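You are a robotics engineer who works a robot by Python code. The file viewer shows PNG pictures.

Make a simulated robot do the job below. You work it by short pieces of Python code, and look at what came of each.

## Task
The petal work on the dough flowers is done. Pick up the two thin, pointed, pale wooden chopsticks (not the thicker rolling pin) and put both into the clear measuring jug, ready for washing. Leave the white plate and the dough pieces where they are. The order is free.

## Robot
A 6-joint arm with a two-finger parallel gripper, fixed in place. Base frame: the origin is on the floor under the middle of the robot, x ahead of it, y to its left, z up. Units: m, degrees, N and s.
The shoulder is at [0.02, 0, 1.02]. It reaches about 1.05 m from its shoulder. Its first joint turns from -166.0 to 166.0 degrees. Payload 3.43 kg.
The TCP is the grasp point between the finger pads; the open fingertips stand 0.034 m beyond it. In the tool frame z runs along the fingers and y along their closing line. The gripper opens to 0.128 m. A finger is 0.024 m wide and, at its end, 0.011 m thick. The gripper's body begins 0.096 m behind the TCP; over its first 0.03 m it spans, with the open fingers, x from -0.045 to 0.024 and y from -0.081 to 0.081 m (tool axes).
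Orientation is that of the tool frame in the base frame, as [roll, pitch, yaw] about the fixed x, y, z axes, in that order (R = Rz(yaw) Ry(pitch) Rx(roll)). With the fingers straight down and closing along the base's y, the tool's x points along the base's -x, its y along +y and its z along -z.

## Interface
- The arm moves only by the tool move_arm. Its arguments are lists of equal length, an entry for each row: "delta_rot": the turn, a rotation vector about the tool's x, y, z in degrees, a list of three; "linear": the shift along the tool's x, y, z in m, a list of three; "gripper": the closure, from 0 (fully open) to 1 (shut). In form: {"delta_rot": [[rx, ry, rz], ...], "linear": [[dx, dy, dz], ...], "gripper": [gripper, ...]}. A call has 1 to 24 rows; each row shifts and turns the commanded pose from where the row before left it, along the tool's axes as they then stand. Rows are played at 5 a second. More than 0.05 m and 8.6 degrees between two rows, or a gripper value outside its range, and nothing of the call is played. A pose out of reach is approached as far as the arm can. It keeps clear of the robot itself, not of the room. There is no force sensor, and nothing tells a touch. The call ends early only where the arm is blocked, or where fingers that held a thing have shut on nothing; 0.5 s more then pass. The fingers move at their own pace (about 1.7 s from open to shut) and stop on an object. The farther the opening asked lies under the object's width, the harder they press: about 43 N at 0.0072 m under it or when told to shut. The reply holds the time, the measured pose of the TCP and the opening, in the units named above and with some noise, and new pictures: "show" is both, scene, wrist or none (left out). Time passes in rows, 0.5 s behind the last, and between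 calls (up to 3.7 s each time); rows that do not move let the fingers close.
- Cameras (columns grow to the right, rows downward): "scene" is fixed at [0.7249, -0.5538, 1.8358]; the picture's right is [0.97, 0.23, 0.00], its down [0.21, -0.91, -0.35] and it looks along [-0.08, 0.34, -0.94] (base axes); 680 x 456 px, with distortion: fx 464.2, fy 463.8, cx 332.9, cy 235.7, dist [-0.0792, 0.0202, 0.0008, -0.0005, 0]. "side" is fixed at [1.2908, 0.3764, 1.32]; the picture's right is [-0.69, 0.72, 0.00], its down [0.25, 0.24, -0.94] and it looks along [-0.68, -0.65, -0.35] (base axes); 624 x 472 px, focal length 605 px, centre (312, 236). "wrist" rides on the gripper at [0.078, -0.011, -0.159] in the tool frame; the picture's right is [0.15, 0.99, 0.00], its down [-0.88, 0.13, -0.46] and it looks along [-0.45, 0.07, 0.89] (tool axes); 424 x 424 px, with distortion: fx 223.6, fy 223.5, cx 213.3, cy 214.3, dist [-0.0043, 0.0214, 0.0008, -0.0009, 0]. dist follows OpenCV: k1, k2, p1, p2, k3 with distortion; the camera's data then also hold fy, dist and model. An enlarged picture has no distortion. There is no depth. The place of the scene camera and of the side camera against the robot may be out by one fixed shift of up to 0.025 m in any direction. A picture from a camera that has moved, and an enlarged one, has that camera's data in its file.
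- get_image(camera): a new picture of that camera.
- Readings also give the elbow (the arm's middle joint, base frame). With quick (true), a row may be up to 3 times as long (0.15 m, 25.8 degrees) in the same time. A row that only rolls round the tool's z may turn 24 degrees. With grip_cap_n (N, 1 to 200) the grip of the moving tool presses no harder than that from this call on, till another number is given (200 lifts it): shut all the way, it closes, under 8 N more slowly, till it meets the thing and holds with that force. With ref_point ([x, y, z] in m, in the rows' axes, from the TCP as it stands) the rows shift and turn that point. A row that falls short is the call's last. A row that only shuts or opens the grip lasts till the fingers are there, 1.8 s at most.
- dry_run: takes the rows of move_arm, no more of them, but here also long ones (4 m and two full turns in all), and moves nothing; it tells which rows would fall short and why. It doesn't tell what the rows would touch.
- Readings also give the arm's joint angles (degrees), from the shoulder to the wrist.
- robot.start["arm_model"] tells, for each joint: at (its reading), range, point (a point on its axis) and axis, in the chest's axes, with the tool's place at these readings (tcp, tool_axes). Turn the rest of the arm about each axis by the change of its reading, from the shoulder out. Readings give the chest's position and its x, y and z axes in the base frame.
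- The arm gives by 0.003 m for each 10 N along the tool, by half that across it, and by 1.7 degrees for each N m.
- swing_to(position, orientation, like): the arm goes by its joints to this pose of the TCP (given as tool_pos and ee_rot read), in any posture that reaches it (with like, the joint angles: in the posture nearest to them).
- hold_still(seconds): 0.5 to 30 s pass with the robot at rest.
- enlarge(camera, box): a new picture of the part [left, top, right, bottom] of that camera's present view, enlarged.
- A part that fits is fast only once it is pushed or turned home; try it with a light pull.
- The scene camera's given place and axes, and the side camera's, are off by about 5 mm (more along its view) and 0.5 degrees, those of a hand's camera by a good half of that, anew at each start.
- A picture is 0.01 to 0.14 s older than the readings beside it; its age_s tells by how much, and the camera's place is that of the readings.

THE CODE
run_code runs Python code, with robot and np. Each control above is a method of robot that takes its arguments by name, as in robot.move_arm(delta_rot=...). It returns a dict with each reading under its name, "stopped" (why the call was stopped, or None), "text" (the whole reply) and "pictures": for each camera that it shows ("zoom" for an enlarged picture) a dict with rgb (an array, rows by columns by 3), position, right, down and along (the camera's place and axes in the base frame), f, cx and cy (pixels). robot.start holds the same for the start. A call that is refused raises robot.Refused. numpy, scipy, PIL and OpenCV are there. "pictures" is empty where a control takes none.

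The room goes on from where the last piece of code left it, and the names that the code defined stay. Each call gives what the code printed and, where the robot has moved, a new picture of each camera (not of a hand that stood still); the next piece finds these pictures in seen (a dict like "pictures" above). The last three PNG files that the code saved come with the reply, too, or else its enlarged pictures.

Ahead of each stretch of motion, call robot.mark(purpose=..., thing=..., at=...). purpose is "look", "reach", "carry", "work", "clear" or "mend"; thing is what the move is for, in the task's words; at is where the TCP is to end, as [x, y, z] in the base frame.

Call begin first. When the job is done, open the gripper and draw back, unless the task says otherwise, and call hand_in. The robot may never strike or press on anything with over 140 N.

Request:
begin()

```text
The code runs in /workdir/runs/start0.
time_s: 0.0
tool_pos: [0.3476, -0.1517, 1.2649]
ee_rot: [180.0, 0.1, -180.0]
opening: 0.1279
joint angles: [24.8, -10.3, 0.0, 92.0, 0.0, 98.1, -24.8]
elbow: [-0.0089, 0.0144, 1.4184]
chest position: [-0.0006, -0.0005, 1.0183]
chest axes: [[1.0, 0.0002, -0.0001], [-0.0002, 1.0, 0.0], [0.0001, 0.0, 1.0]]
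at 0 s; pictures: scene, wrist, side
```

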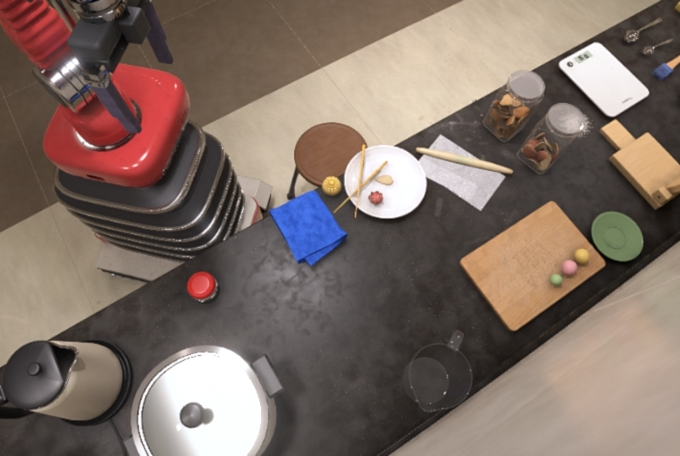

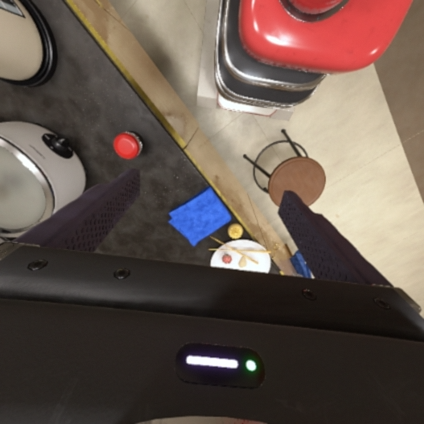

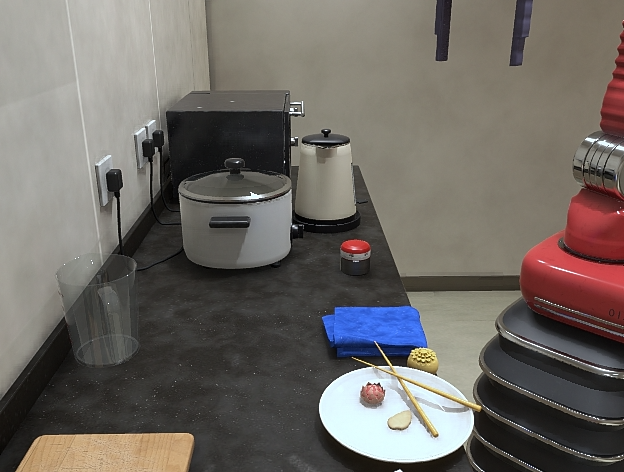

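```python
from PIL import Image
print(robot.start.keys())
print(robot.start["arm_model"])
for k,v in robot.start["pictures"].items():
    print(k,{a:b for a,b in v.items() if a!='rgb'})
Z={}
def zoom(name,cam,box):
    r=robot.enlarge(camera=cam,box=box)
    p=r['pictures']['zoom']; Z[name]=p
    Image.fromarray(p['rgb']).save(name+'.png')
    print(name,p['rgb'].shape,{a:b for a,b in p.items() if a!='rgb'})
    return p
zoom('sc1','scene',[315,130,435,230])
zoom('si1','side',[310,325,500,472])
zoom('wr1','wrist',[195,215,285,285])
```

```text
dict_keys(['stopped', 'text', 'time_s', 'tool_pos', 'ee_rot', 'opening', 'joint angles', 'elbow', 'chest position', 'chest axes', 'pictures', 'arm_model'])
{'at': [24.84, -10.27, 0.0, 92.02, 0.03, 98.12, -24.83], 'range': [[-164.0, 164.0], [-84.0, 118.0], [0.0, 0.0], [2.0, 147.0], [-164.0, 164.0], [-115.0, 115.0], [-172.0, 172.0]], 'point': [[0.0199, 0.0, -0.1735], [0.0198, 0.0, 0.0015], [0.0005, 0.0089, 0.1191], [-0.0089, 0.0133, 0.4006], [0.1012, -0.0377, 0.4587], [0.3465, -0.1513, 0.498], [0.3467, -0.1513, 0.428]], 'axis': [[0.0001, 0.0, -1.0], [0.4201, 0.9075, 0.0001], [0.0, 0.0, 0.0], [0.4201, 0.9075, 0.0001], [0.898, -0.4157, 0.1438], [0.42, 0.9075, 0.0006], [0.0025, -0.0005, -1.0]], 'slides': [False, False, False, False, False, False, False], 'tcp': [0.3471, -0.1514, 0.247], 'tool_axes': [[-1.0, 0.0002, -0.0025], [0.0002, 1.0, -0.0005], [0.0025, -0.0005, -1.0]]}
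scene {'position': array([ 0.7249, -0.5538,  1.8358]), 'right': array([0.974 , 0.2266, 0.    ]), 'down': array([ 0.2121, -0.9115, -0.3525]), 'along': array([-0.0799,  0.3433, -0.9358]), 'f': 464.2, 'cx': 332.9, 'cy': 235.7, 'fy': 463.8, 'dist': array([-0.0792,  0.0202,  0.0008, -0.0005,  0.    ]), 'model': 'radial', 'age_s': 0.054}
wrist {'position': array([ 0.2687, -0.1645,  1.4231]), 'right': array([-0.1461,  0.9892, -0.0013]), 'down': array([0.8796, 0.1306, 0.4574]), 'along': array([ 0.4527,  0.0657, -0.8892]), 'f': 223.6, 'cx': 213.3, 'cy': 214.3, 'fy': 223.5, 'dist': array([-0.0043,  0.0214,  0.0008, -0.0009,  0.    ]), 'model': 'radial', 'age_s': 0.05}
side {'position': array([1.2908, 0.3764, 1.32  ]), 'right': array([-0.6909,  0.7229,  0.    ]), 'down': array([ 0.2545,  0.2432, -0.936 ]), 'along': array([-0.6767, -0.6467, -0.352 ]), 'f': 605.3, 'cx': 312.0, 'cy': 236.0, 'age_s': 0.053}
sc1 (455, 680, 3) {'position': array([ 0.7249, -0.5538,  1.8358]), 'right': array([0.974 , 0.2266, 0.    ]), 'down': array([ 0.2121, -0.9115, -0.3525]), 'along': array([-0.0799,  0.3433, -0.9358]), 'f': 2092.5, 'cx': 148.3, 'cy': 481.0, 'age_s': 0.054}
si1 (472, 624, 3) {'position': array([1.2908, 0.3764, 1.32  ]), 'right': array([-0.6909,  0.7229,  0.    ]), 'down': array([ 0.2545,  0.2432, -0.936 ]), 'along': array([-0.6767, -0.6467, -0.352 ]), 'f': 1943.5, 'cx': 13.4, 'cy': -285.8, 'age_s': 0.053}
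wr1 (424, 424, 3) {'position': array([ 0.2687, -0.1645,  1.4231]), 'right': array([-0.1461,  0.9892, -0.0013]), 'down': array([0.8796, 0.1306, 0.4574]), 'along': array([ 0.4527,  0.0657, -0.8892]), 'f': 1053.4, 'cx': 85.9, 'cy': 43.8, 'age_s': 0.05}
at 0 s; pictures: sc1.png, si1.png, wr1.png
```

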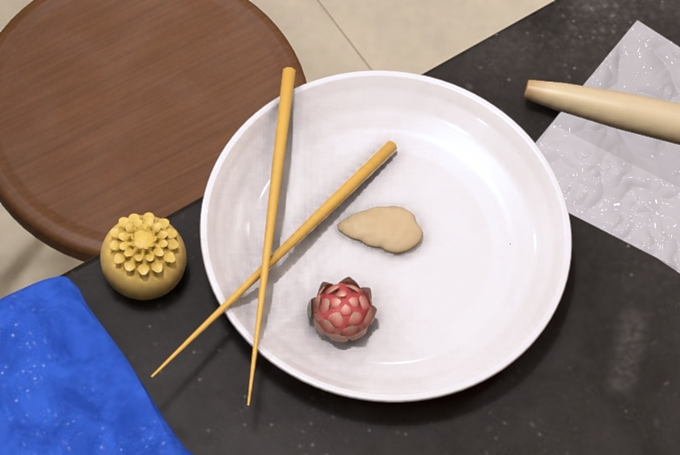

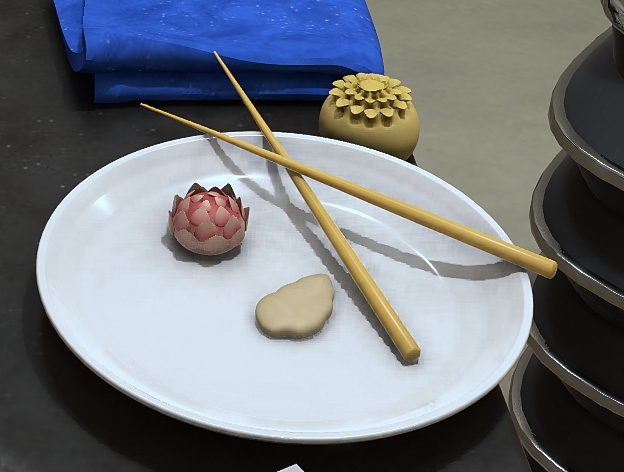

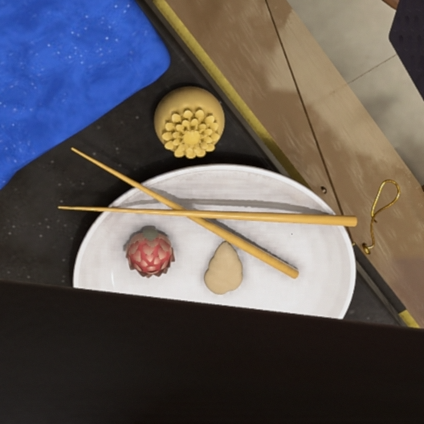

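```python
import cv2
def ray(p,u,v):
    if 'dist' in p and p['dist'] is not None:
        K=np.array([[p['f'],0,p['cx']],[0,p.get('fy',p['f']),p['cy']],[0,0,1]])
        x,y=cv2.undistortPoints(np.array([[[u,v]]],float),K,np.array(p['dist']))[0,0]
    else:
        x=(u-p['cx'])/p['f'];y=(v-p['cy'])/p['f']
    d=x*np.array(p['right'])+y*np.array(p['down'])+np.array(p['along'])
    return np.array(p['position']),d/np.linalg.norm(d)
def tri(rs):
    A=np.zeros((3,3));b=np.zeros(3)
    for o,d in rs:
        M=np.eye(3)-np.outer(d,d);A+=M;b+=M@o
    X=np.linalg.solve(A,b)
    return X,[round(float(np.linalg.norm(np.cross(X-o,d))),4) for o,d in rs]
def proj(p,X):
    d=np.array(X)-p['position'];x=d@p['right'];y=d@p['down'];z=d@p['along']
    x/=z;y/=z
    if 'dist' in p:
        k1,k2,p1,p2,k3=p['dist'];r2=x*x+y*y;s=1+k1*r2+k2*r2*r2
        x,y=x*s+2*p1*x*y+p2*(r2+2*x*x),y*s+p1*(r2+2*y*y)+2*p2*x*y
    return np.array([p['cx']+p['f']*x,p['cy']+p.get('fy',p['f'])*y])
np.set_printoptions(precision=4,suppress=True)
pts={'A_butt':((289,68),(555,269),(356,221)),'A_tip':((248.5,405),(141,104),(58,208)),
'B_butt':((393,145),(413,358),(297,274.5)),'B_tip':((151.5,376.5),(215.5,52),(71.5,149)),
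'yel':((143,239),(372,85),(191,136)),'red':((343,305),(209,207),(150,258)),'leaf':((383,228),(296,303),(224,268))}
for k,(a,b,c) in pts.items():
    r=[ray(Z['sc1'],*a),ray(Z['si1'],*b),ray(Z['wr1'],*c)]
    print(k,'sc+si',*tri(r[:2]),'sc+wr',*tri([r[0],r[2]]),'si+wr',*tri(r[1:]),'all',*tri(r))
zoom('sc2','scene',[390,320,490,420])
zoom('si2','side',[30,235,170,380])
```

```text
A_butt sc+si [0.6579 0.0758 0.826 ] [0.0021, 0.0021] sc+wr [0.6623 0.0686 0.8489] [0.0078, 0.0078] si+wr [0.6728 0.0827 0.8388] [0.002, 0.002] all [0.6656 0.0772 0.8355] [0.0098, 0.0044, 0.009]
A_tip sc+si [ 0.6785 -0.1284  0.8257] [0.0021, 0.0021] sc+wr [ 0.6839 -0.1294  0.8439] [0.0082, 0.0082] si+wr [ 0.6915 -0.1191  0.8377] [0.0032, 0.0032] all [ 0.6856 -0.1251  0.8344] [0.0095, 0.0048, 0.0091]
B_butt sc+si [0.7235 0.052  0.8067] [0.0019, 0.0019] sc+wr [0.7268 0.0468 0.8293] [0.0086, 0.0086] si+wr [0.7379 0.0601 0.8209] [0.0017, 0.0017] all [0.7308 0.0542 0.8168] [0.0103, 0.0041, 0.0096]
B_tip sc+si [ 0.6257 -0.1263  0.8318] [0.0025, 0.0025] sc+wr [ 0.6324 -0.1275  0.8497] [0.0084, 0.0084] si+wr [ 0.6394 -0.117   0.8436] [0.0032, 0.0032] all [ 0.6334 -0.1232  0.8404] [0.0097, 0.005, 0.0091]
yel sc+si [ 0.6036 -0.0508  0.8353] [0.0025, 0.0025] sc+wr [ 0.6099 -0.0537  0.8532] [0.0077, 0.0077] si+wr [ 0.6171 -0.0429  0.8464] [0.0026, 0.0026] all [ 0.6111 -0.0484  0.8434] [0.0091, 0.0045, 0.0084]
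red sc+si [ 0.7155 -0.0582  0.8208] [0.002, 0.002] sc+wr [ 0.7197 -0.0604  0.8397] [0.0081, 0.0081] si+wr [ 0.7283 -0.0494  0.8332] [0.0026, 0.0026] all [ 0.7222 -0.0553  0.8297] [0.0095, 0.0044, 0.009]
leaf sc+si [ 0.7281 -0.0013  0.8077] [0.0015, 0.0015] sc+wr [ 0.7313 -0.0041  0.8266] [0.0079, 0.0079] si+wr [0.7405 0.0068 0.82  ] [0.0016, 0.0016] all [0.7344 0.0013 0.8164] [0.0092, 0.0035, 0.0086]
sc2 (455, 680, 3) {'position': array([ 0.7249, -0.5538,  1.8358]), 'right': array([0.974 , 0.2266, 0.    ]), 'down': array([ 0.2121, -0.9115, -0.3525]), 'along': array([-0.0799,  0.3433, -0.9358]), 'f': 2040.6, 'cx': -138.7, 'cy': -372.1, 'age_s': 0.054}
si2 (472, 624, 3) {'position': array([1.2908, 0.3764, 1.32  ]), 'right': array([-0.6909,  0.7229,  0.    ]), 'down': array([ 0.2545,  0.2432, -0.936 ]), 'along': array([-0.6767, -0.6467, -0.352 ]), 'f': 1970.3, 'cx': 1002.1, 'cy': 3.3, 'age_s': 0.053}
at 0 s; pictures: sc2.png, si2.png
```

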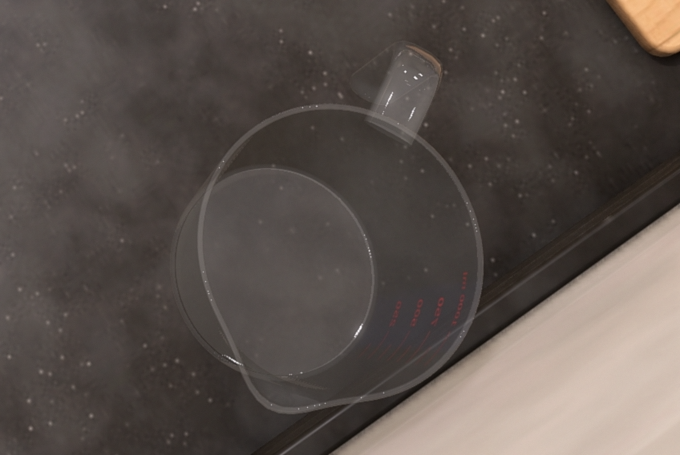

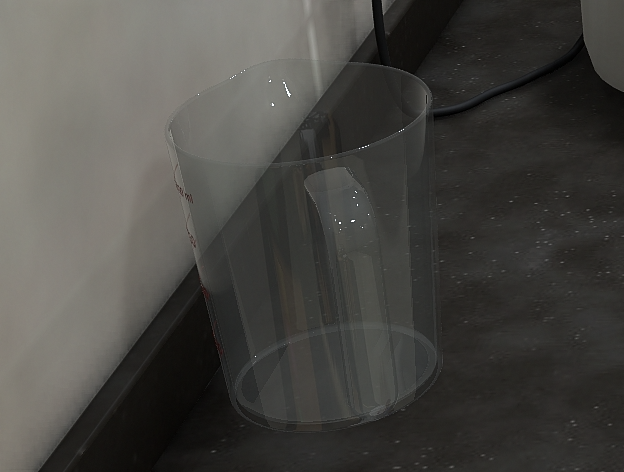

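```python
zoom('sc3','scene',[70,0,200,145])
zoom('si3','side',[420,0,550,80])
zoom('wr3','wrist',[0,0,424,424])
```

```text
sc3 (455, 680, 3) {'position': array([ 0.7249, -0.5538,  1.8358]), 'right': array([0.974 , 0.2266, 0.    ]), 'down': array([ 0.2121, -0.9115, -0.3525]), 'along': array([-0.0799,  0.3433, -0.9358]), 'f': 1365.9, 'cx': 940.9, 'cy': 725.3, 'age_s': 0.054}
si3 (472, 624, 3) {'position': array([1.2908, 0.3764, 1.32  ]), 'right': array([-0.6909,  0.7229,  0.    ]), 'down': array([ 0.2545,  0.2432, -0.936 ]), 'along': array([-0.6767, -0.6467, -0.352 ]), 'f': 2905.4, 'cx': -518.4, 'cy': 1132.8, 'age_s': 0.053}
wr3 (424, 424, 3) {'position': array([ 0.2687, -0.1645,  1.4231]), 'right': array([-0.1461,  0.9892, -0.0013]), 'down': array([0.8796, 0.1306, 0.4574]), 'along': array([ 0.4527,  0.0657, -0.8892]), 'f': 226.3, 'cx': 212.6, 'cy': 214.5, 'age_s': 0.05}
at 0 s; pictures: sc3.png, si3.png, wr3.png
```

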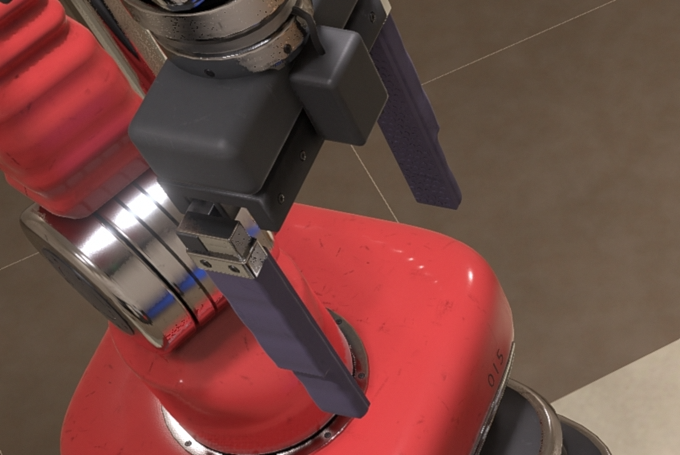

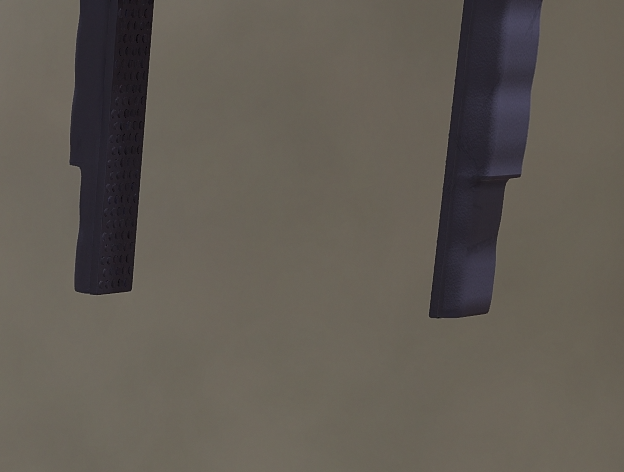

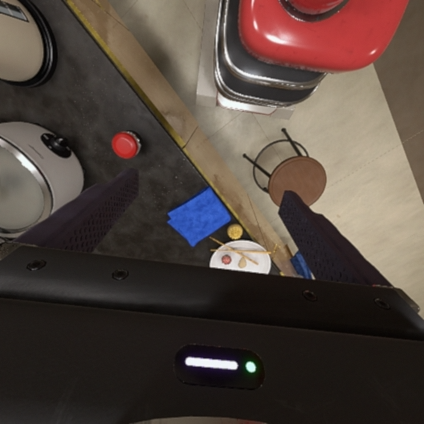

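```python
T=np.array(robot.start['tool_pos'])
for s in (-1,1):
  for dx in (-.008,0,.008):
    for dy in (0.064,0.075):
        X=T+[dx,s*dy,-0.034]
        print(s,dx,dy,proj(Z['sc3'],X).round(),proj(Z['si3'],X).round(),proj(Z['wr3'],X).round())
for nm,a,b,s in (('R',(349,412),(103,292),-1),('L',(440,204),(460,316),1)):
    X,e=tri([ray(Z['sc3'],*a),ray(Z['si3'],*b)])
    print(nm,X,e,'shift',T+[0,s*0.0695,-0.034]-X)
zoom('wr4','wrist',[100,150,170,220]);zoom('wr5','wrist',[260,175,330,245])
```

```text
-1 -0.008 0.064 [369. 387.] [111. 302.] [144. 178.]
-1 -0.008 0.075 [361. 404.] [ 85. 300.] [131. 176.]
-1 0 0.064 [383. 390.] [ 99. 303.] [144. 186.]
-1 0 0.075 [375. 407.] [ 73. 301.] [131. 185.]
-1 0.008 0.064 [398. 393.] [ 87. 304.] [144. 195.]
-1 0.008 0.075 [390. 410.] [ 61. 302.] [131. 193.]
1 -0.008 0.064 [454. 196.] [440. 324.] [284. 198.]
1 -0.008 0.075 [461. 181.] [471. 326.] [296. 199.]
1 0 0.064 [468. 199.] [429. 325.] [282. 205.]
1 0 0.075 [475. 183.] [460. 327.] [293. 207.]
1 0.008 0.064 [482. 201.] [417. 327.] [279. 213.]
1 0.008 0.075 [488. 186.] [449. 329.] [291. 214.]
R [ 0.3315 -0.2282  1.2305] [0.0042, 0.0042] shift [0.0161 0.007  0.0004]
L [ 0.3297 -0.0891  1.2298] [0.0042, 0.0042] shift [0.0179 0.0069 0.0011]
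wr4 (424, 424, 3) {'position': array([ 0.2687, -0.1645,  1.4231]), 'right': array([-0.1461,  0.9892, -0.0013]), 'down': array([0.8796, 0.1306, 0.4574]), 'along': array([ 0.4527,  0.0657, -0.8892]), 'f': 1353.3, 'cx': 685.0, 'cy': 389.4, 'age_s': 0.05}
wr5 (424, 424, 3) {'position': array([ 0.2687, -0.1645,  1.4231]), 'right': array([-0.1461,  0.9892, -0.0013]), 'down': array([0.8796, 0.1306, 0.4574]), 'along': array([ 0.4527,  0.0657, -0.8892]), 'f': 1351.7, 'cx': -282.4, 'cy': 238.2, 'age_s': 0.05}
at 0 s; pictures: wr4.png, wr5.png
```

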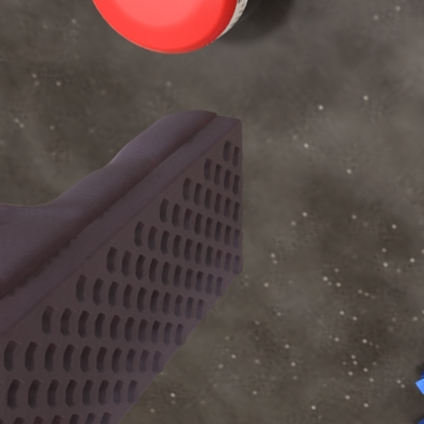

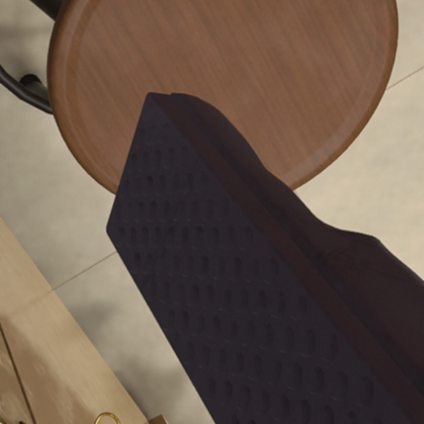

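```python
from scipy.spatial.transform import Rotation as Rot
from scipy.optimize import least_squares
R0=Rot.from_euler('xyz',robot.start['ee_rot'],degrees=True).as_matrix()
for nm,s in (('wr4',-1),('wr5',1)):
    for x in (.012,-.012):
        print(nm,x,proj(Z[nm],T+R0@[x,s*.064,.034]))
zoom('sc4','scene',[175,180,355,310]);zoom('si4','side',[310,225,440,365]);zoom('wr6','wrist',[105,120,245,260])
```

```text
wr4 0.012 [273.4122 145.1615]
wr4 -0.012 [272.0284 294.8464]
wr5 0.012 [152.9469 113.7358]
wr5 -0.012 [109.4046 251.4937]
sc4 (455, 680, 3) {'position': array([ 0.7249, -0.5538,  1.8358]), 'right': array([0.974 , 0.2266, 0.    ]), 'down': array([ 0.2121, -0.9115, -0.3525]), 'along': array([-0.0799,  0.3433, -0.9358]), 'f': 1608.3, 'cx': 577.7, 'cy': 195.1, 'age_s': 0.054}
si4 (472, 624, 3) {'position': array([1.2908, 0.3764, 1.32  ]), 'right': array([-0.6909,  0.7229,  0.    ]), 'down': array([ 0.2545,  0.2432, -0.936 ]), 'along': array([-0.6767, -0.6467, -0.352 ]), 'f': 2040.7, 'cx': 99.6, 'cy': 37.1, 'age_s': 0.053}
wr6 (424, 424, 3) {'position': array([ 0.2687, -0.1645,  1.4231]), 'right': array([-0.1461,  0.9892, -0.0013]), 'down': array([0.8796, 0.1306, 0.4574]), 'along': array([ 0.4527,  0.0657, -0.8892]), 'f': 676.6, 'cx': 327.5, 'cy': 285.6, 'age_s': 0.05}
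at 0 s; pictures: sc4.png, si4.png, wr6.png
```

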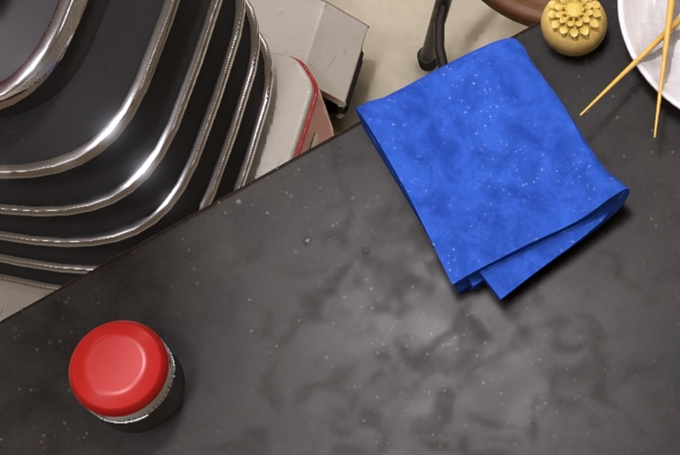

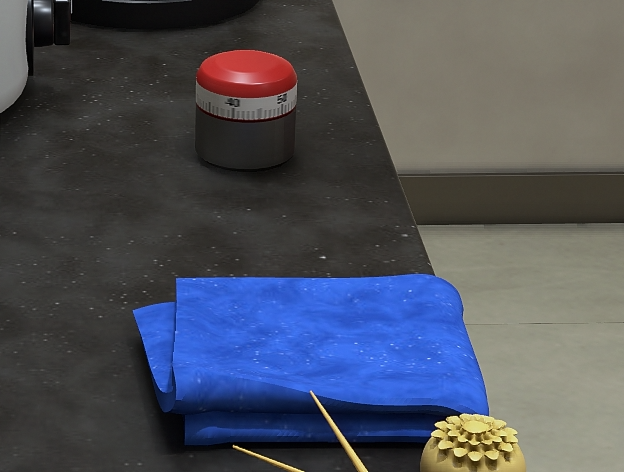

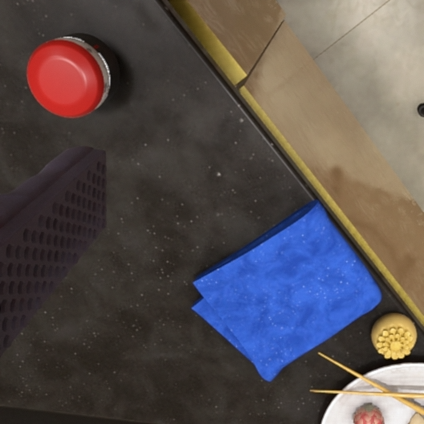

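```python
obs={k:[('sc1',a),('si1',b),('wr1',c)] for k,(a,b,c) in pts.items() if k not in('red','leaf')}
obs['speck']=[('sc4',(307,241)),('si4',(323,258)),('wr6',(219,174))]
obs['timer']=[('sc4',(116,364)),('si4',(246,65)),('wr6',(63,79))]
obs['c1']=[('sc4',(501,299)),('si4',(133,310)),('wr6',(192,308))]
obs['c2']=[('sc4',(453,284)),('si4',(177,278)),('wr6',(193,282))]
POSE={k:(T,R0) for k in Z}
# finger obs: (image, uv, sx, sy, outer)
fobs=[('wr4',(241,119),1,-1,0),('wr4',(241,271),-1,-1,0),('wr5',(148,93),1,1,0),('wr5',(106,231),-1,1,0),
('si3',(132,291),1,-1,0),('si3',(98,295),-1,-1,0),('si3',(429,318),-1,1,0),
('sc3',(417,202),1,1,0),('sc3',(457,209),-1,1,0),('sc3',(370,403),-1,-1,0)]
def camfix(nm,x):
    p=dict(Z[nm]);c=nm[:2]
    if c=='sc': dp=x[0:3]+x[3:6];dR=Rot.from_rotvec(x[6:9]).as_matrix()
    elif c=='si': dp=x[0:3]+x[9:12];dR=Rot.from_rotvec(x[12:15]).as_matrix()
    else:
        Rt=POSE[nm][1];dp=Rt@x[15:18];dR=Rot.from_rotvec(Rt@x[18:21]).as_matrix()
    p['position']=p['position']+dp
    for a in('right','down','along'):p[a]=dR@p[a]
    return p
sig=np.r_[[.015]*3,[.004]*3,[.006]*3,[.004]*3,[.006]*3,[.0025]*3,[.004]*3,.001,.0015,.002]
def BA():
    keys=list(obs)
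    X0=np.concatenate([tri([ray(Z[n],*uv) for n,uv in obs[k]])[0] for k in keys])
    def res(v,show=False):
        x=v[:24];r=[x/sig]
        for i,k in enumerate(keys):
            X=v[24+3*i:27+3*i]
            for n,uv in obs[k]:
                e=proj(camfix(n,x),X)-uv;r.append(e/1.5)
                if show:print(k,n,e.round(1),end='; ')
            if show:print(X)
        for n,uv,sx,sy,o in fobs:
            t,R=POSE[n];X=t+R@[sx*(.012+x[21]),sy*(.064+x[22]),.034+x[23]]
            e=proj(camfix(n,x),X)-uv;r.append(e/2.5)
            if show:print(n,e.round(1))
        return np.concatenate(r)
    s=least_squares(res,np.r_[np.zeros(24),X0],x_scale=0.01)
    res(s.x,True)
    cov=np.linalg.inv(s.jac.T@s.jac);sd=np.sqrt(np.diag(cov))
    print(s.x[:24].reshape(-1,3));print('sd',sd[24:30],s.cost)
    return s.x[:24],{k:s.x[24+3*i:27+3*i] for i,k in enumerate(keys)}
CX,P=BA()
```

```text
A_butt sc1 [0.4 0.6]; A_butt si1 [ 0.4 -0.2]; A_butt wr1 [ 0.1 -0.1]; [0.6786 0.0841 0.8316]
A_tip sc1 [0.5 0. ]; A_tip si1 [-0.2 -0.3]; A_tip wr1 [ 0.4 -0.7]; [ 0.6989 -0.1194  0.8299]
B_butt sc1 [ 0.7 -0.1]; B_butt si1 [ 0.7 -0.1]; B_butt wr1 [-1.2 -0.4]; [0.7443 0.0609 0.8128]
B_tip sc1 [ 0.4 -0.5]; B_tip si1 [-0.8 -0.3]; B_tip wr1 [ 0.4 -1. ]; [ 0.6462 -0.1174  0.8359]
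yel sc1 [-0.5  0.2]; yel si1 [-0.   0.1]; yel wr1 [0.3 0.5]; [ 0.6238 -0.0422  0.8393]
speck sc4 [ 0.3 -0.4]; speck si4 [-0.2 -0. ]; speck wr6 [-0.3 -0.6]; [ 0.483  -0.2366  0.8021]
timer sc4 [-0.8  0.1]; timer si4 [0.8 0.6]; timer wr6 [-0.7  1.4]; [ 0.404  -0.3601  0.861 ]
c1 sc4 [-0.3 -0.8]; c1 si4 [-0.5  0.2]; c1 wr6 [-0.4 -0.2]; [ 0.623  -0.2515  0.8187]
c2 sc4 [-0.6 -0.5]; c2 si4 [-0.6  0.2]; c2 wr6 [0.1 0.2]; [ 0.5902 -0.2507  0.825 ]
wr4 [0.3 0.4]
wr4 [ 0.5 -0.6]
wr5 [0.6 0.2]
wr5 [-0.4  1.1]
si3 [ 0.5 -0.1]
si3 [-0.6 -0.1]
si3 [0.6 0. ]
sc3 [-0.5  0.7]
sc3 [-0.3  1.5]
sc3 [-0.1  1.2]
[[ 0.0126  0.004   0.0033]
 [-0.0005 -0.0008 -0.0015]
 [ 0.007  -0.0055 -0.0022]
 [ 0.0014  0.0011  0.0018]
 [ 0.0026 -0.0055  0.0027]
 [-0.0049  0.004   0.0011]
 [ 0.0034  0.0041  0.0007]
 [-0.0002  0.0008 -0.0006]]
sd [0.002  0.0017 0.0033 0.0021 0.0015 0.0032] 10.74127691251642
at 0 s; pictures: none, as the robot has not moved
```

```python
def C(n):return camfix(n,CX)
def onz(n,uv,z):
    o,d=ray(C(n),*uv);return o+d*(z-o[2])/d[2]
def circ(ob,x0):
    def r(v):
        th=np.linspace(0,2*np.pi,1440)
        out=[]
        for n,uvs in ob:
            c=C(n);Pw=np.c_[v[0]+v[3]*np.cos(th),v[1]+v[3]*np.sin(th),v[2]+0*th]-c['position']
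            z=Pw@c['along'];U=np.c_[c['cx']+c['f']*(Pw@c['right'])/z,c['cy']+c['f']*(Pw@c['down'])/z].astype(np.float32)
            for uv in uvs: out.append(cv2.pointPolygonTest(U,(float(uv[0]),float(uv[1])),True))
        return np.array(out)
    s=least_squares(r,x0,diff_step=1e-4);return s.x,s.fun.round(1)
print('rim',*circ([('sc2',[(320,104),(250,127),(207,185),(197,240),(483,265),(468,195),(430,143),(465,340),(430,378)]),('si2',[(166,128),(200,158),(280,166),(360,151),(410,127),(433,98),(400,69)])],[.95,-.44,.95,.06]))
print('bot',*circ([('sc2',[(270,167),(330,187),(374,265),(361,330),(300,374),(232,361)]),('si2',[(236,390),(260,351),(300,331),(360,323),(420,335),(440,362),(400,405),(320,425),(260,417)])],[.95,-.44,.8,.05]))
print('plate',*circ([('sc1',[(380,70),(201,220),(571,245),(390,401),(520,127),(250,121),(520,345),(270,360)]),('si1',[(37,268),(100,168),(230,131),(400,158),(533,310),(470,405),(320,442),(150,400)])],[.73,0,.82,.1]))
for k in ('red','leaf'):
    print(k,tri([ray(C(n),*uv) for n,uv in zip(('sc1','si1','wr1'),pts[k])]))
# wall: foot of upstand and its top
print([onz('sc2',uv,.80) for uv in [(680,150),(270,450)]],[onz('sc2',uv,.85) for uv in [(680,205),(335,452)]])
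print([onz('si2',uv,.85) for uv in [(38,468),(195,268),(400,2)]])
for n in 'AB':
    d=P[n+'_tip']-P[n+'_butt'];print(n,np.linalg.norm(d),d/np.linalg.norm(d))
zoom('sc5','scene',[330,138,400,222]);zoom('si5','side',[385,365,489,444])
```

```text
rim [ 0.924  -0.4427  0.9482  0.06  ] [ 1.4 -0.7  0.5  0.8  0.4 -0.4 -0.7 -2.1 -1.9  3.7  2.4 -0.8 -1.1 -0.1
 -1.1  0. ]
bot [ 0.9238 -0.442   0.8072  0.0483] [ 1.6 -0.8 -0.9 -1.1 -1.3  0.7  2.5 -1.1 -1.9  1.1  2.2 -1.8 -1.9  0.4
  1.8]
plate [ 0.7493 -0.0001  0.8269  0.1003] [ 0.2  0.5 -0.8 -1.5 -0.   2.9  5.7 -0.9 -1.6 -1.7 -1.1 -0.4  1.1 -1.9
 -2.3  2.2]
red (array([ 0.7357, -0.0492,  0.8256]), [0.0001, 0.0001, 0.0001])
leaf (array([0.7479, 0.0078, 0.8124]), [0.0005, 0.001, 0.0009])
[array([ 1.1137, -0.3402,  0.8   ]), array([ 0.9361, -0.523 ,  0.8   ])] [array([ 1.0976, -0.3756,  0.85  ]), array([ 0.9552, -0.5186,  0.85  ])]
[array([ 1.0799, -0.3948,  0.85  ]), array([ 0.9555, -0.5152,  0.85  ]), array([ 0.6893, -0.7764,  0.85  ])]
A 0.2045840676680282 [ 0.0991 -0.995  -0.0082]
B 0.20477057111749872 [-0.4787 -0.8707  0.1127]
sc5 (455, 680, 3) {'position': array([ 0.7249, -0.5538,  1.8358]), 'right': array([0.974 , 0.2266, 0.    ]), 'down': array([ 0.2121, -0.9115, -0.3525]), 'along': array([-0.0799,  0.3433, -0.9358]), 'f': 2498.3, 'cx': 166.1, 'cy': 529.4, 'age_s': 0.054}
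si5 (472, 624, 3) {'position': array([1.2908, 0.3764, 1.32  ]), 'right': array([-0.6909,  0.7229,  0.    ]), 'down': array([ 0.2545,  0.2432, -0.936 ]), 'along': array([-0.6767, -0.6467, -0.352 ]), 'f': 3616.4, 'cx': -434.8, 'cy': -770.7, 'age_s': 0.053}
at 0 s; pictures: sc5.png, si5.png
```

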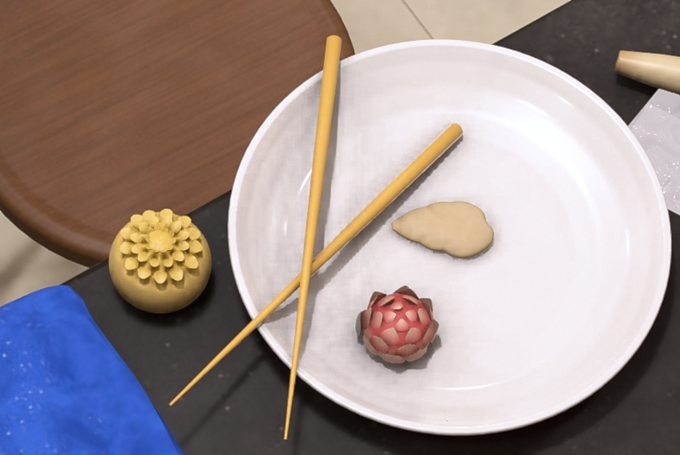

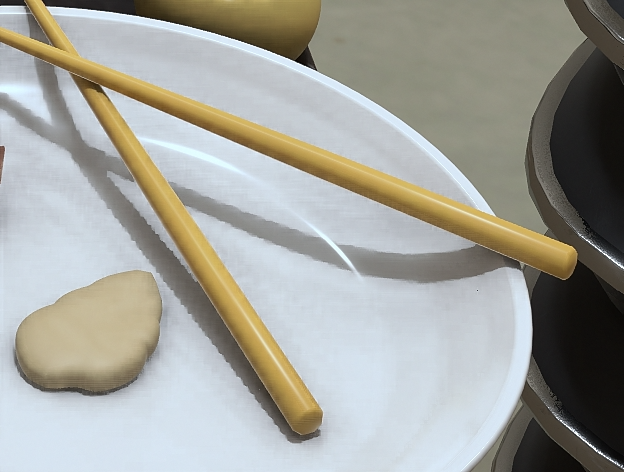

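```python
AM=robot.start['arm_model'];CH=np.array(robot.start['chest position'])
def unit(v):v=np.array(v,float);return v/np.linalg.norm(v)
def fk(q):
    p=np.array(AM['tcp']);R=Rot.from_matrix(np.array(AM['tool_axes']).T).as_matrix()
    for i in (6,5,4,3,1,0):
        Q=Rot.from_rotvec(unit(AM['axis'][i])*np.radians(q[i]-AM['at'][i])).as_matrix();c=np.array(AM['point'][i])
        p=c+Q@(p-c);R=Q@R
    return p+CH,R
def ik(p,R,q0):
    idx=[0,1,3,4,5,6];q=np.array(q0,float)
    def r(v):
        q[idx]=v;a,B=fk(q);return np.r_[(a-p),0.3*Rot.from_matrix(B@R.T).as_rotvec()]
    rg=np.array(AM['range'])[idx]
    s=least_squares(r,np.clip(q[idx],rg[:,0]+.01,rg[:,1]-.01),bounds=(rg[:,0],rg[:,1]));q[idx]=s.x
    return q.copy(),np.linalg.norm(s.fun)
def grasp(butt,tip,s0,al,be,d):
    u=unit(tip-butt);n=unit(np.array([0,0,-1.])+u*u[2])
    n=Rot.from_rotvec(u*np.radians(be)).apply(n)
    a=np.radians(al);z=n*np.cos(a)+u*np.sin(a);x=u*np.cos(a)-n*np.sin(a)
    R=np.c_[x,np.cross(z,x),z];corner=butt+u*s0+n*d
    return corner-R@[-.012,0,.034],R,n
def place(tip_t,u_t,tipw,uw,head):
    # tool pose that puts the stick's tip at tipw, pointing along uw, hand heading 'head'
    uw=unit(uw);h=np.array([np.cos(np.radians(head)),np.sin(np.radians(head)),0])
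    nw=unit(h-uw*(h@uw));nt=unit(np.array([0,0,1.])-u_t*u_t[2])
    R=np.c_[uw,nw,np.cross(uw,nw)]@np.c_[u_t,nt,np.cross(u_t,nt)].T
    return np.array(tipw)-R@tip_t,R
def lean(deg,az): # direction butt->tip, butt leaning toward azimuth az
    a=np.radians(deg);b=np.radians(az);return -np.array([np.sin(a)*np.cos(b),np.sin(a)*np.sin(b),np.cos(a)])
q0=np.array(robot.start['joint angles'])
J=np.array([.924,-.4425,0])
pA,RA,nA=grasp(P['A_butt'],P['A_tip'],.034,30,-20,.007);print('A',pA,RA[:,2],nA,*ik(pA,RA,q0))
pB,RB,nB=grasp(P['B_butt'],P['B_tip'],.018,12,0,.0045);print('B',pB,RB[:,2],*ik(pB,RB,q0))
for nm,(p,R) in {'A':(pA,RA),'B':(pB,RB)}.items():
    tt=R.T@(P[nm+'_tip']-p);ut=R.T@unit(P[nm+'_tip']-P[nm+'_butt'])
    for head in (-26,-10,0):
        for z,l in ((.975,lean(14,130)),(.81,lean(10,80)),(.81,lean(10,180))):
            a,B=place(tt,ut,J+[0,0,z],l,head);q,e=ik(a,B,[26,50,0,50,40,30,-40]);print(nm,head,z,a,B[:,2],q.round(),round(e,4))
```

```text
A [0.691  0.0576 0.8581] [-0.2459 -0.5202 -0.8179] [-0.3411 -0.0262 -0.9397] [-14.4324  61.5617   0.      50.1058 -26.2881  92.2912 -82.1523] 3.055255296374031e-11
B [0.7351 0.0442 0.8464] [-0.1526 -0.2776 -0.9485] [ -8.6306  61.5739   0.      46.9869 -14.6795  83.1574 -49.3145] 2.7712583756039913e-09
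A -26 0.975 [ 0.8712 -0.3981  1.1407] [ 0.8453 -0.4456 -0.2947] [ 24.  43.   0.  62. -62.   4.  57.] 0.0
A -26 0.81 [ 0.9037 -0.3999  0.9832] [ 0.7654 -0.4585 -0.4515] [ 22.  58.   0.  53. -49.  10.  42.] 0.0
A -26 0.81 [ 0.8681 -0.4299  0.9801] [ 0.8511 -0.3844 -0.3576] [ 28.  54.   0.  65. -24.  -8.  27.] 0.0
A -10 0.975 [ 0.8688 -0.4056  1.1417] [ 0.9203 -0.2154 -0.3267] [ 30.  45.   0.  57.  66.  17. -80.] 0.0
A -10 0.81 [ 0.9013 -0.4073  0.9845] [ 0.8378 -0.2359 -0.4924] [ 27.  59.   0.  49.  40.  16. -56.] 0.0
A -10 0.81 [ 0.8657 -0.4375  0.9796] [ 0.9263 -0.1526 -0.3444] [  33.   56.    0.   60.  100.   23. -108.] 0.0
A 0 0.975 [ 0.8683 -0.4105  1.1426] [ 0.9332 -0.0674 -0.3529] [ 33.  49.   0.  50.  63.  30. -82.] 0.0
A 0 0.81 [ 0.9009 -0.4121  0.9853] [ 0.8506 -0.09   -0.5181] [ 30.  63.   0.  40.  47.  29. -67.] 0.0
A 0 0.81 [ 0.8652 -0.4425  0.9796] [ 0.9397 -0.     -0.342 ] [  36.   61.    0.   52.   87.   33. -100.] 0.0
B -26 0.975 [ 0.868  -0.396   1.1448] [ 0.8993 -0.4371  0.0133] [ 25.  44.   0.  71.   3. -26.  -8.] 0.0
B -26 0.81 [ 0.9013 -0.3979  0.9879] [ 0.8753 -0.4568 -0.1586] [ 23.  57.   0.  64.  12. -23. -20.] 0.0
B -26 0.81 [ 0.8648 -0.4286  0.9845] [ 0.8993 -0.4341 -0.0525] [ 27.  56.   0.  71.  -3. -34.   7.] 0.0
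B -10 0.975 [ 0.8653 -0.4043  1.146 ] [ 0.9839 -0.1772 -0.0227] [  31.   46.    0.   67.  134.   29. -147.] 0.0
B -10 0.81 [ 0.8987 -0.4059  0.9893] [ 0.957  -0.2054 -0.2048] [  29.   58.    0.   61.  133.   23. -149.] 0.0
B -10 0.81 [ 0.8621 -0.437   0.984 ] [ 0.9843 -0.1724 -0.0376] [  33.   59.    0.   66.  141.   39. -147.] 0.0
B 0 0.975 [ 0.8648 -0.4097  1.1469] [ 0.9986 -0.01   -0.0523] [  34.   49.    0.   60.  111.   37. -129.] 0.0
B 0 0.81 [ 0.8983 -0.4112  0.9903] [ 0.9714 -0.0406 -0.2338] [  32.   61.    0.   53.  105.   30. -125.] 0.0
B 0 0.81 [ 0.8616 -0.4425  0.9839] [ 0.9994 -0.     -0.0349] [  37.   63.    0.   58.  122.   45. -134.] 0.0
at 0 s; pictures: none, as the robot has not moved
```

```python
from scipy.special import comb
def bez(ps,t):
    n=len(ps)-1;return sum(comb(n,i)*(1-t)**(n-i)*t**i*np.array(p,float) for i,p in enumerate(ps))
def slerp(Ra,Rb,t):return Ra@Rot.from_rotvec(Rot.from_matrix(Ra.T@Rb).as_rotvec()*t).as_matrix()
def ss(t,a=0,b=1):t=np.clip((t-a)/(b-a),0,1);return t*t*(3-2*t)
def G(w):return float(np.clip(1-w/.128,0,1))
def sample(f,n=None,vl=.044,vr=7.6,ramp=2.5):
    ts=np.linspace(0,1,401);F=[f(t) for t in ts]
    c=np.r_[0,np.cumsum([max(np.linalg.norm(b[0]-a[0])/vl,np.degrees(Rot.from_matrix(a[1].T@b[1]).magnitude())/vr,1e-6) for a,b in zip(F,F[1:])])]
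    n=n or int(np.ceil(c[-1]+ramp));k=np.arange(n)+.5
    v=np.minimum(1,np.minimum(k,n-k)/ramp);s=np.cumsum(v)/v.sum()*c[-1]
    return [f(t) for t in np.interp(s,c,ts)]
cmd=[T.copy(),R0.copy(),0.];last=robot.start
def rows(W):
    p,R,_=cmd;o=dict(delta_rot=[],linear=[],gripper=[])
    for a,B,g in W:
        o['linear'].append((R.T@(a-p)).tolist());o['delta_rot'].append(np.degrees(Rot.from_matrix(R.T@B).as_rotvec()).tolist());o['gripper'].append(float(g));p,R=a,B
    return o
def pose(r):return np.array(r['tool_pos']),Rot.from_euler('xyz',r['ee_rot'],degrees=True).as_matrix()
def check(W,pr=True):
    q=np.array(last['joint angles']);o=rows(W)
    for (a,B,g),l,d in zip(W,o['linear'],o['delta_rot']):
        q,e=ik(a,B,q)
        if pr:print(a.round(3),q.round(),round(e,4),round(np.linalg.norm(l),3),round(np.linalg.norm(d),1),round(g,2))
    r=robot.dry_run(**o);print(len(W),r['text']);return r
def go(W,**k):
    global last
    last=robot.move_arm(**rows(W),**k);cmd[:]=W[-1]
    p,R=pose(last);print(last['text']);print('stopped',last['stopped'],'err',p-cmd[0],np.degrees(Rot.from_matrix(R@cmd[1].T).as_rotvec()))
    return last
preA=pA-0.045*RA[:,2]
W=sample(lambda t:(bez([T,T+[.17,.12,-.05],preA-0.12*RA[:,2],preA],t),slerp(R0,RA,1-(1-t)**1.4),G(.02)*ss(t,0,.8)))
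r=check(W);print({k:v for k,v in r.items() if k!='text'})
```

```text
[ 0.353 -0.148  1.263] [ 24.  -9.   0.  92.  -0.  98. -25.] 0.0 0.007 1.5 0.0
[ 0.369 -0.137  1.258] [ 20.  -7.   0.  90.  -1.  99. -26.] 0.0 0.02 4.5 0.01
[ 0.396 -0.117  1.247] [ 15.  -3.   0.  88.  -3.  99. -28.] 0.0 0.036 7.5 0.03
[ 0.424 -0.096  1.233] [ 11.   1.   0.  86.  -5. 100. -31.] 0.0 0.038 7.5 0.07
[ 0.453 -0.075  1.216] [  6.   5.   0.  83.  -6. 100. -33.] 0.0 0.04 7.5 0.13
[ 0.483 -0.053  1.197] [  3.  11.   0.  80.  -7. 101. -37.] 0.0 0.042 7.5 0.21
[ 0.513 -0.031  1.175] [ -1.  16.   0.  76.  -9. 101. -40.] 0.0 0.043 7.5 0.29
[ 0.542 -0.009  1.152] [ -4.  22.   0.  72. -11. 102. -44.] 0.0 0.043 7.3 0.38
[0.571 0.012 1.127] [ -7.  28.   0.  67. -12. 103. -49.] 0.0 0.043 7.2 0.48
[0.598 0.032 1.1  ] [ -9.  34.   0.  62. -14. 103. -53.] 0.0 0.043 7.1 0.57
[0.624 0.051 1.071] [-11.  40.   0.  56. -16. 105. -58.] 0.0 0.043 7.1 0.66
[0.65  0.068 1.04 ] [-13.  47.   0.  49. -18. 106. -64.] 0.0 0.043 7.1 0.75
[0.673 0.082 1.006] [-14.  54.   0.  42. -20. 107. -70.] 0.0 0.043 7.3 0.81
[0.692 0.092 0.968] [-16.  61.   0.  35. -23. 108. -76.] 0.0 0.043 7.5 0.84
[0.704 0.093 0.927] [-16.  65.   0.  34. -25. 105. -82.] 0.0 0.043 7.4 0.84
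[0.704 0.085 0.902] [-16.  64.   0.  38. -26. 101. -84.] 0.0 0.026 3.5 0.84
[0.702 0.081 0.895] [-16.  64.   0.  40. -26. 100. -84.] 0.0 0.009 0.6 0.84
17 every row is in reach
{'stopped': None, 'every row is in reach': '', 'pictures': {}}
at 0 s; pictures: scene, wrist, side
```

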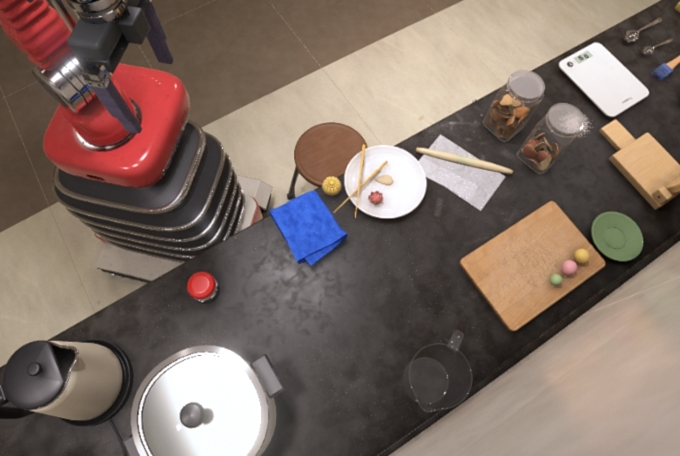

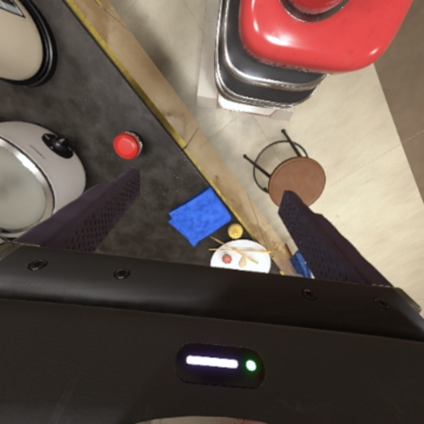

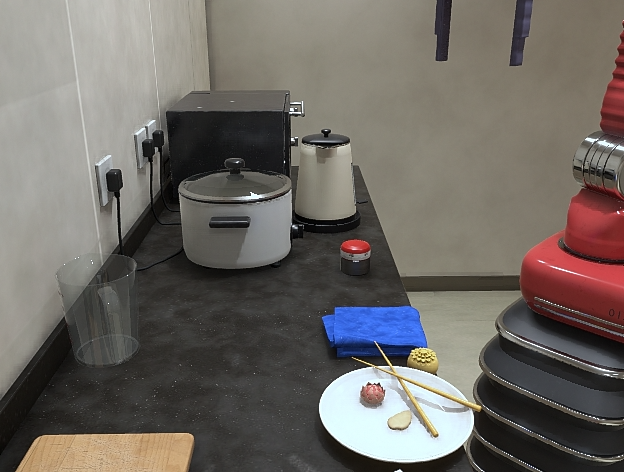

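```python
robot.mark(purpose='reach',thing='top chopstick',at=pA.tolist())
go(W)
def zz(n,cam,box):
    zoom(n,cam,box);POSE[n]=pose(last)
zz('si6','side',[385,335,500,445]);zz('sc6','scene',[330,130,400,222]);zz('wr7','wrist',[140,120,300,280])
```

```text
time_s: 4.4
tool_pos: [0.7024, 0.0801, 0.8939]
ee_rot: [157.3, -27.6, -73.3]
opening: 0.0194
joint angles: [-15.8, 63.6, 0.0, 40.6, -26.0, 99.7, -84.1]
elbow: [0.3808, 0.1008, 1.1623]
joints allow a turn about the tool's z of: [250.0, -80.0]
chest position: [-0.0001, -0.0005, 1.0183]
chest axes: [[1.0, 0.0001, -0.0006], [-0.0001, 1.0, 0.0], [0.0006, 0.0, 1.0]]
stopped None err [ 0.0003 -0.0009 -0.001 ] [-0.0387 -0.005  -0.1132]
si6 (472, 624, 3) {'position': array([1.2908, 0.3764, 1.32  ]), 'right': array([-0.6909,  0.7229,  0.    ]), 'down': array([ 0.2545,  0.2432, -0.936 ]), 'along': array([-0.6767, -0.6467, -0.352 ]), 'f': 2597.2, 'cx': -248.0, 'cy': -424.8, 'age_s': 0.035}
sc6 (455, 680, 3) {'position': array([ 0.7249, -0.5538,  1.8358]), 'right': array([0.974 , 0.2266, 0.    ]), 'down': array([ 0.2121, -0.9115, -0.3525]), 'along': array([-0.0799,  0.3433, -0.9358]), 'f': 2280.7, 'cx': 181.3, 'cy': 522.9, 'age_s': 0.036}
wr7 (424, 424, 3) {'position': array([0.7709, 0.0976, 1.0571]), 'right': array([-0.8874, -0.2171,  0.4068]), 'down': array([-0.2333,  0.9723,  0.0099]), 'along': array([-0.3977, -0.0861, -0.9135]), 'f': 592.0, 'cx': 194.0, 'cy': 249.9, 'age_s': 0.031}
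at 4 s; pictures: scene, wrist, side, si6.png, sc6.png, wr7.png
```

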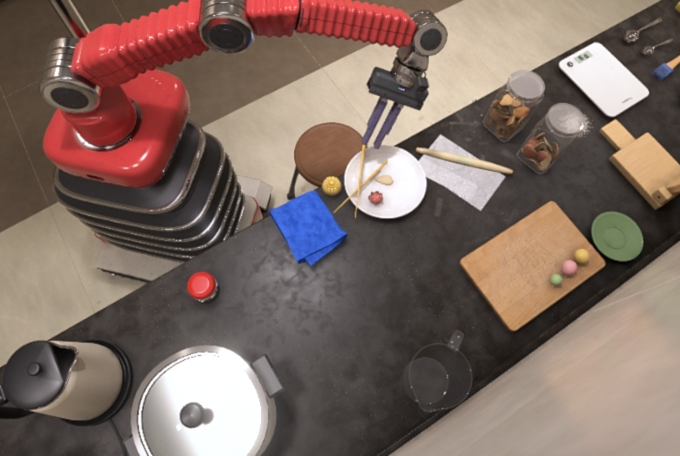

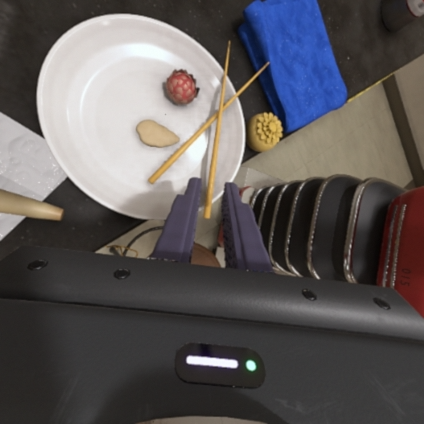

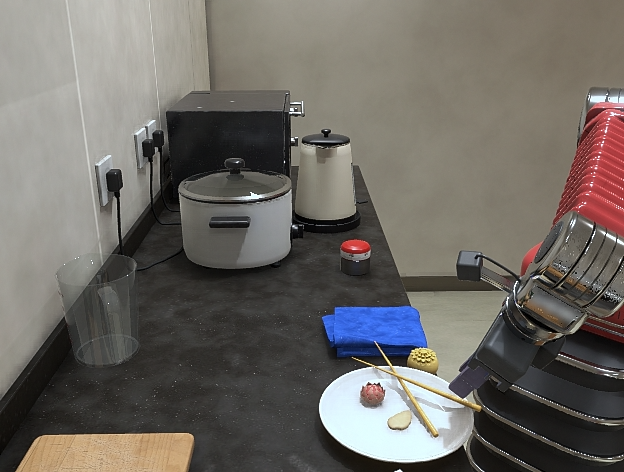

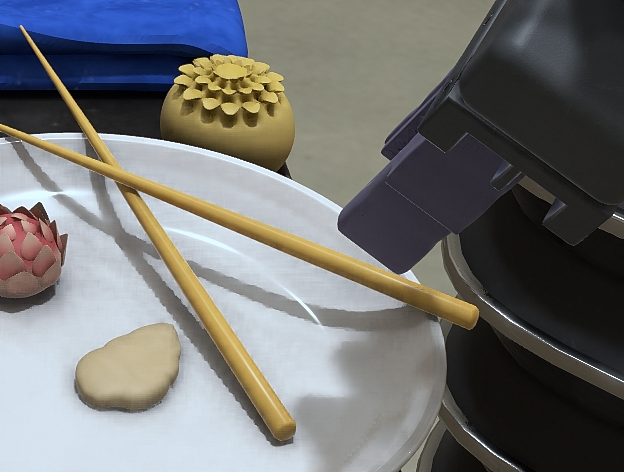

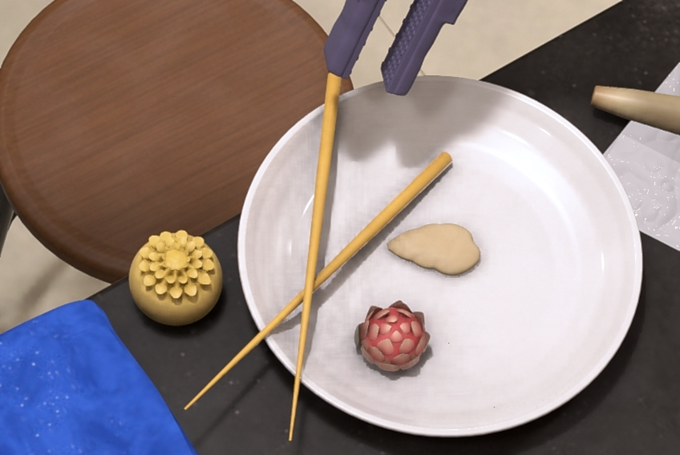

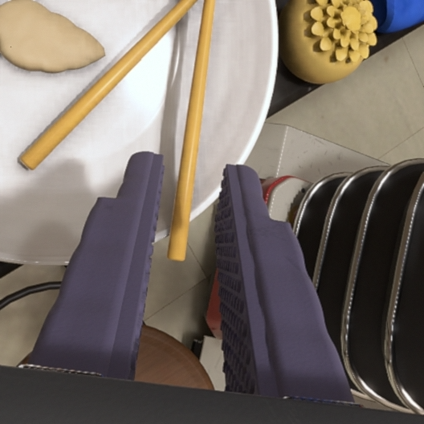

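```python
zz('wr8','wrist',[130,25,295,190])
def overlay(n,w,extra=(),sc=2,fn=None):
    c=C(n);im=cv2.resize(np.ascontiguousarray(c['rgb']),None,fx=sc,fy=sc,interpolation=cv2.INTER_CUBIC);t,R=POSE[n]
    def px(X):return tuple(int(round(a)) for a in (proj(c,X)+.5)*sc-.5)
    for s in(-1,1):
        q=[t+R@[x,s*(w/2+y),.034] for x,y in((.012,0),(-.012,0),(-.012,.011),(.012,.011))]
        for i in range(4):cv2.line(im,px(q[i]),px(q[i-1]),(0,255,0),1)
    for X in list(P.values())+list(extra):cv2.circle(im,px(X),3,(255,0,0),1)
    Image.fromarray(im).save(fn or 'o_'+n+'.png');return im
a=overlay('wr7',.0194);b=overlay('wr8',.0194);Image.fromarray(np.hstack([a,b])).save('ow.png')
overlay('si6',.0194);overlay('sc6',.0194);
```

```text
wr8 (424, 424, 3) {'position': array([0.7709, 0.0976, 1.0571]), 'right': array([-0.8874, -0.2171,  0.4068]), 'down': array([-0.2333,  0.9723,  0.0099]), 'along': array([-0.3977, -0.0861, -0.9135]), 'f': 574.4, 'cx': 213.7, 'cy': 484.9, 'age_s': 0.031}
at 4 s; pictures: ow.png, o_si6.png, o_sc6.png
```

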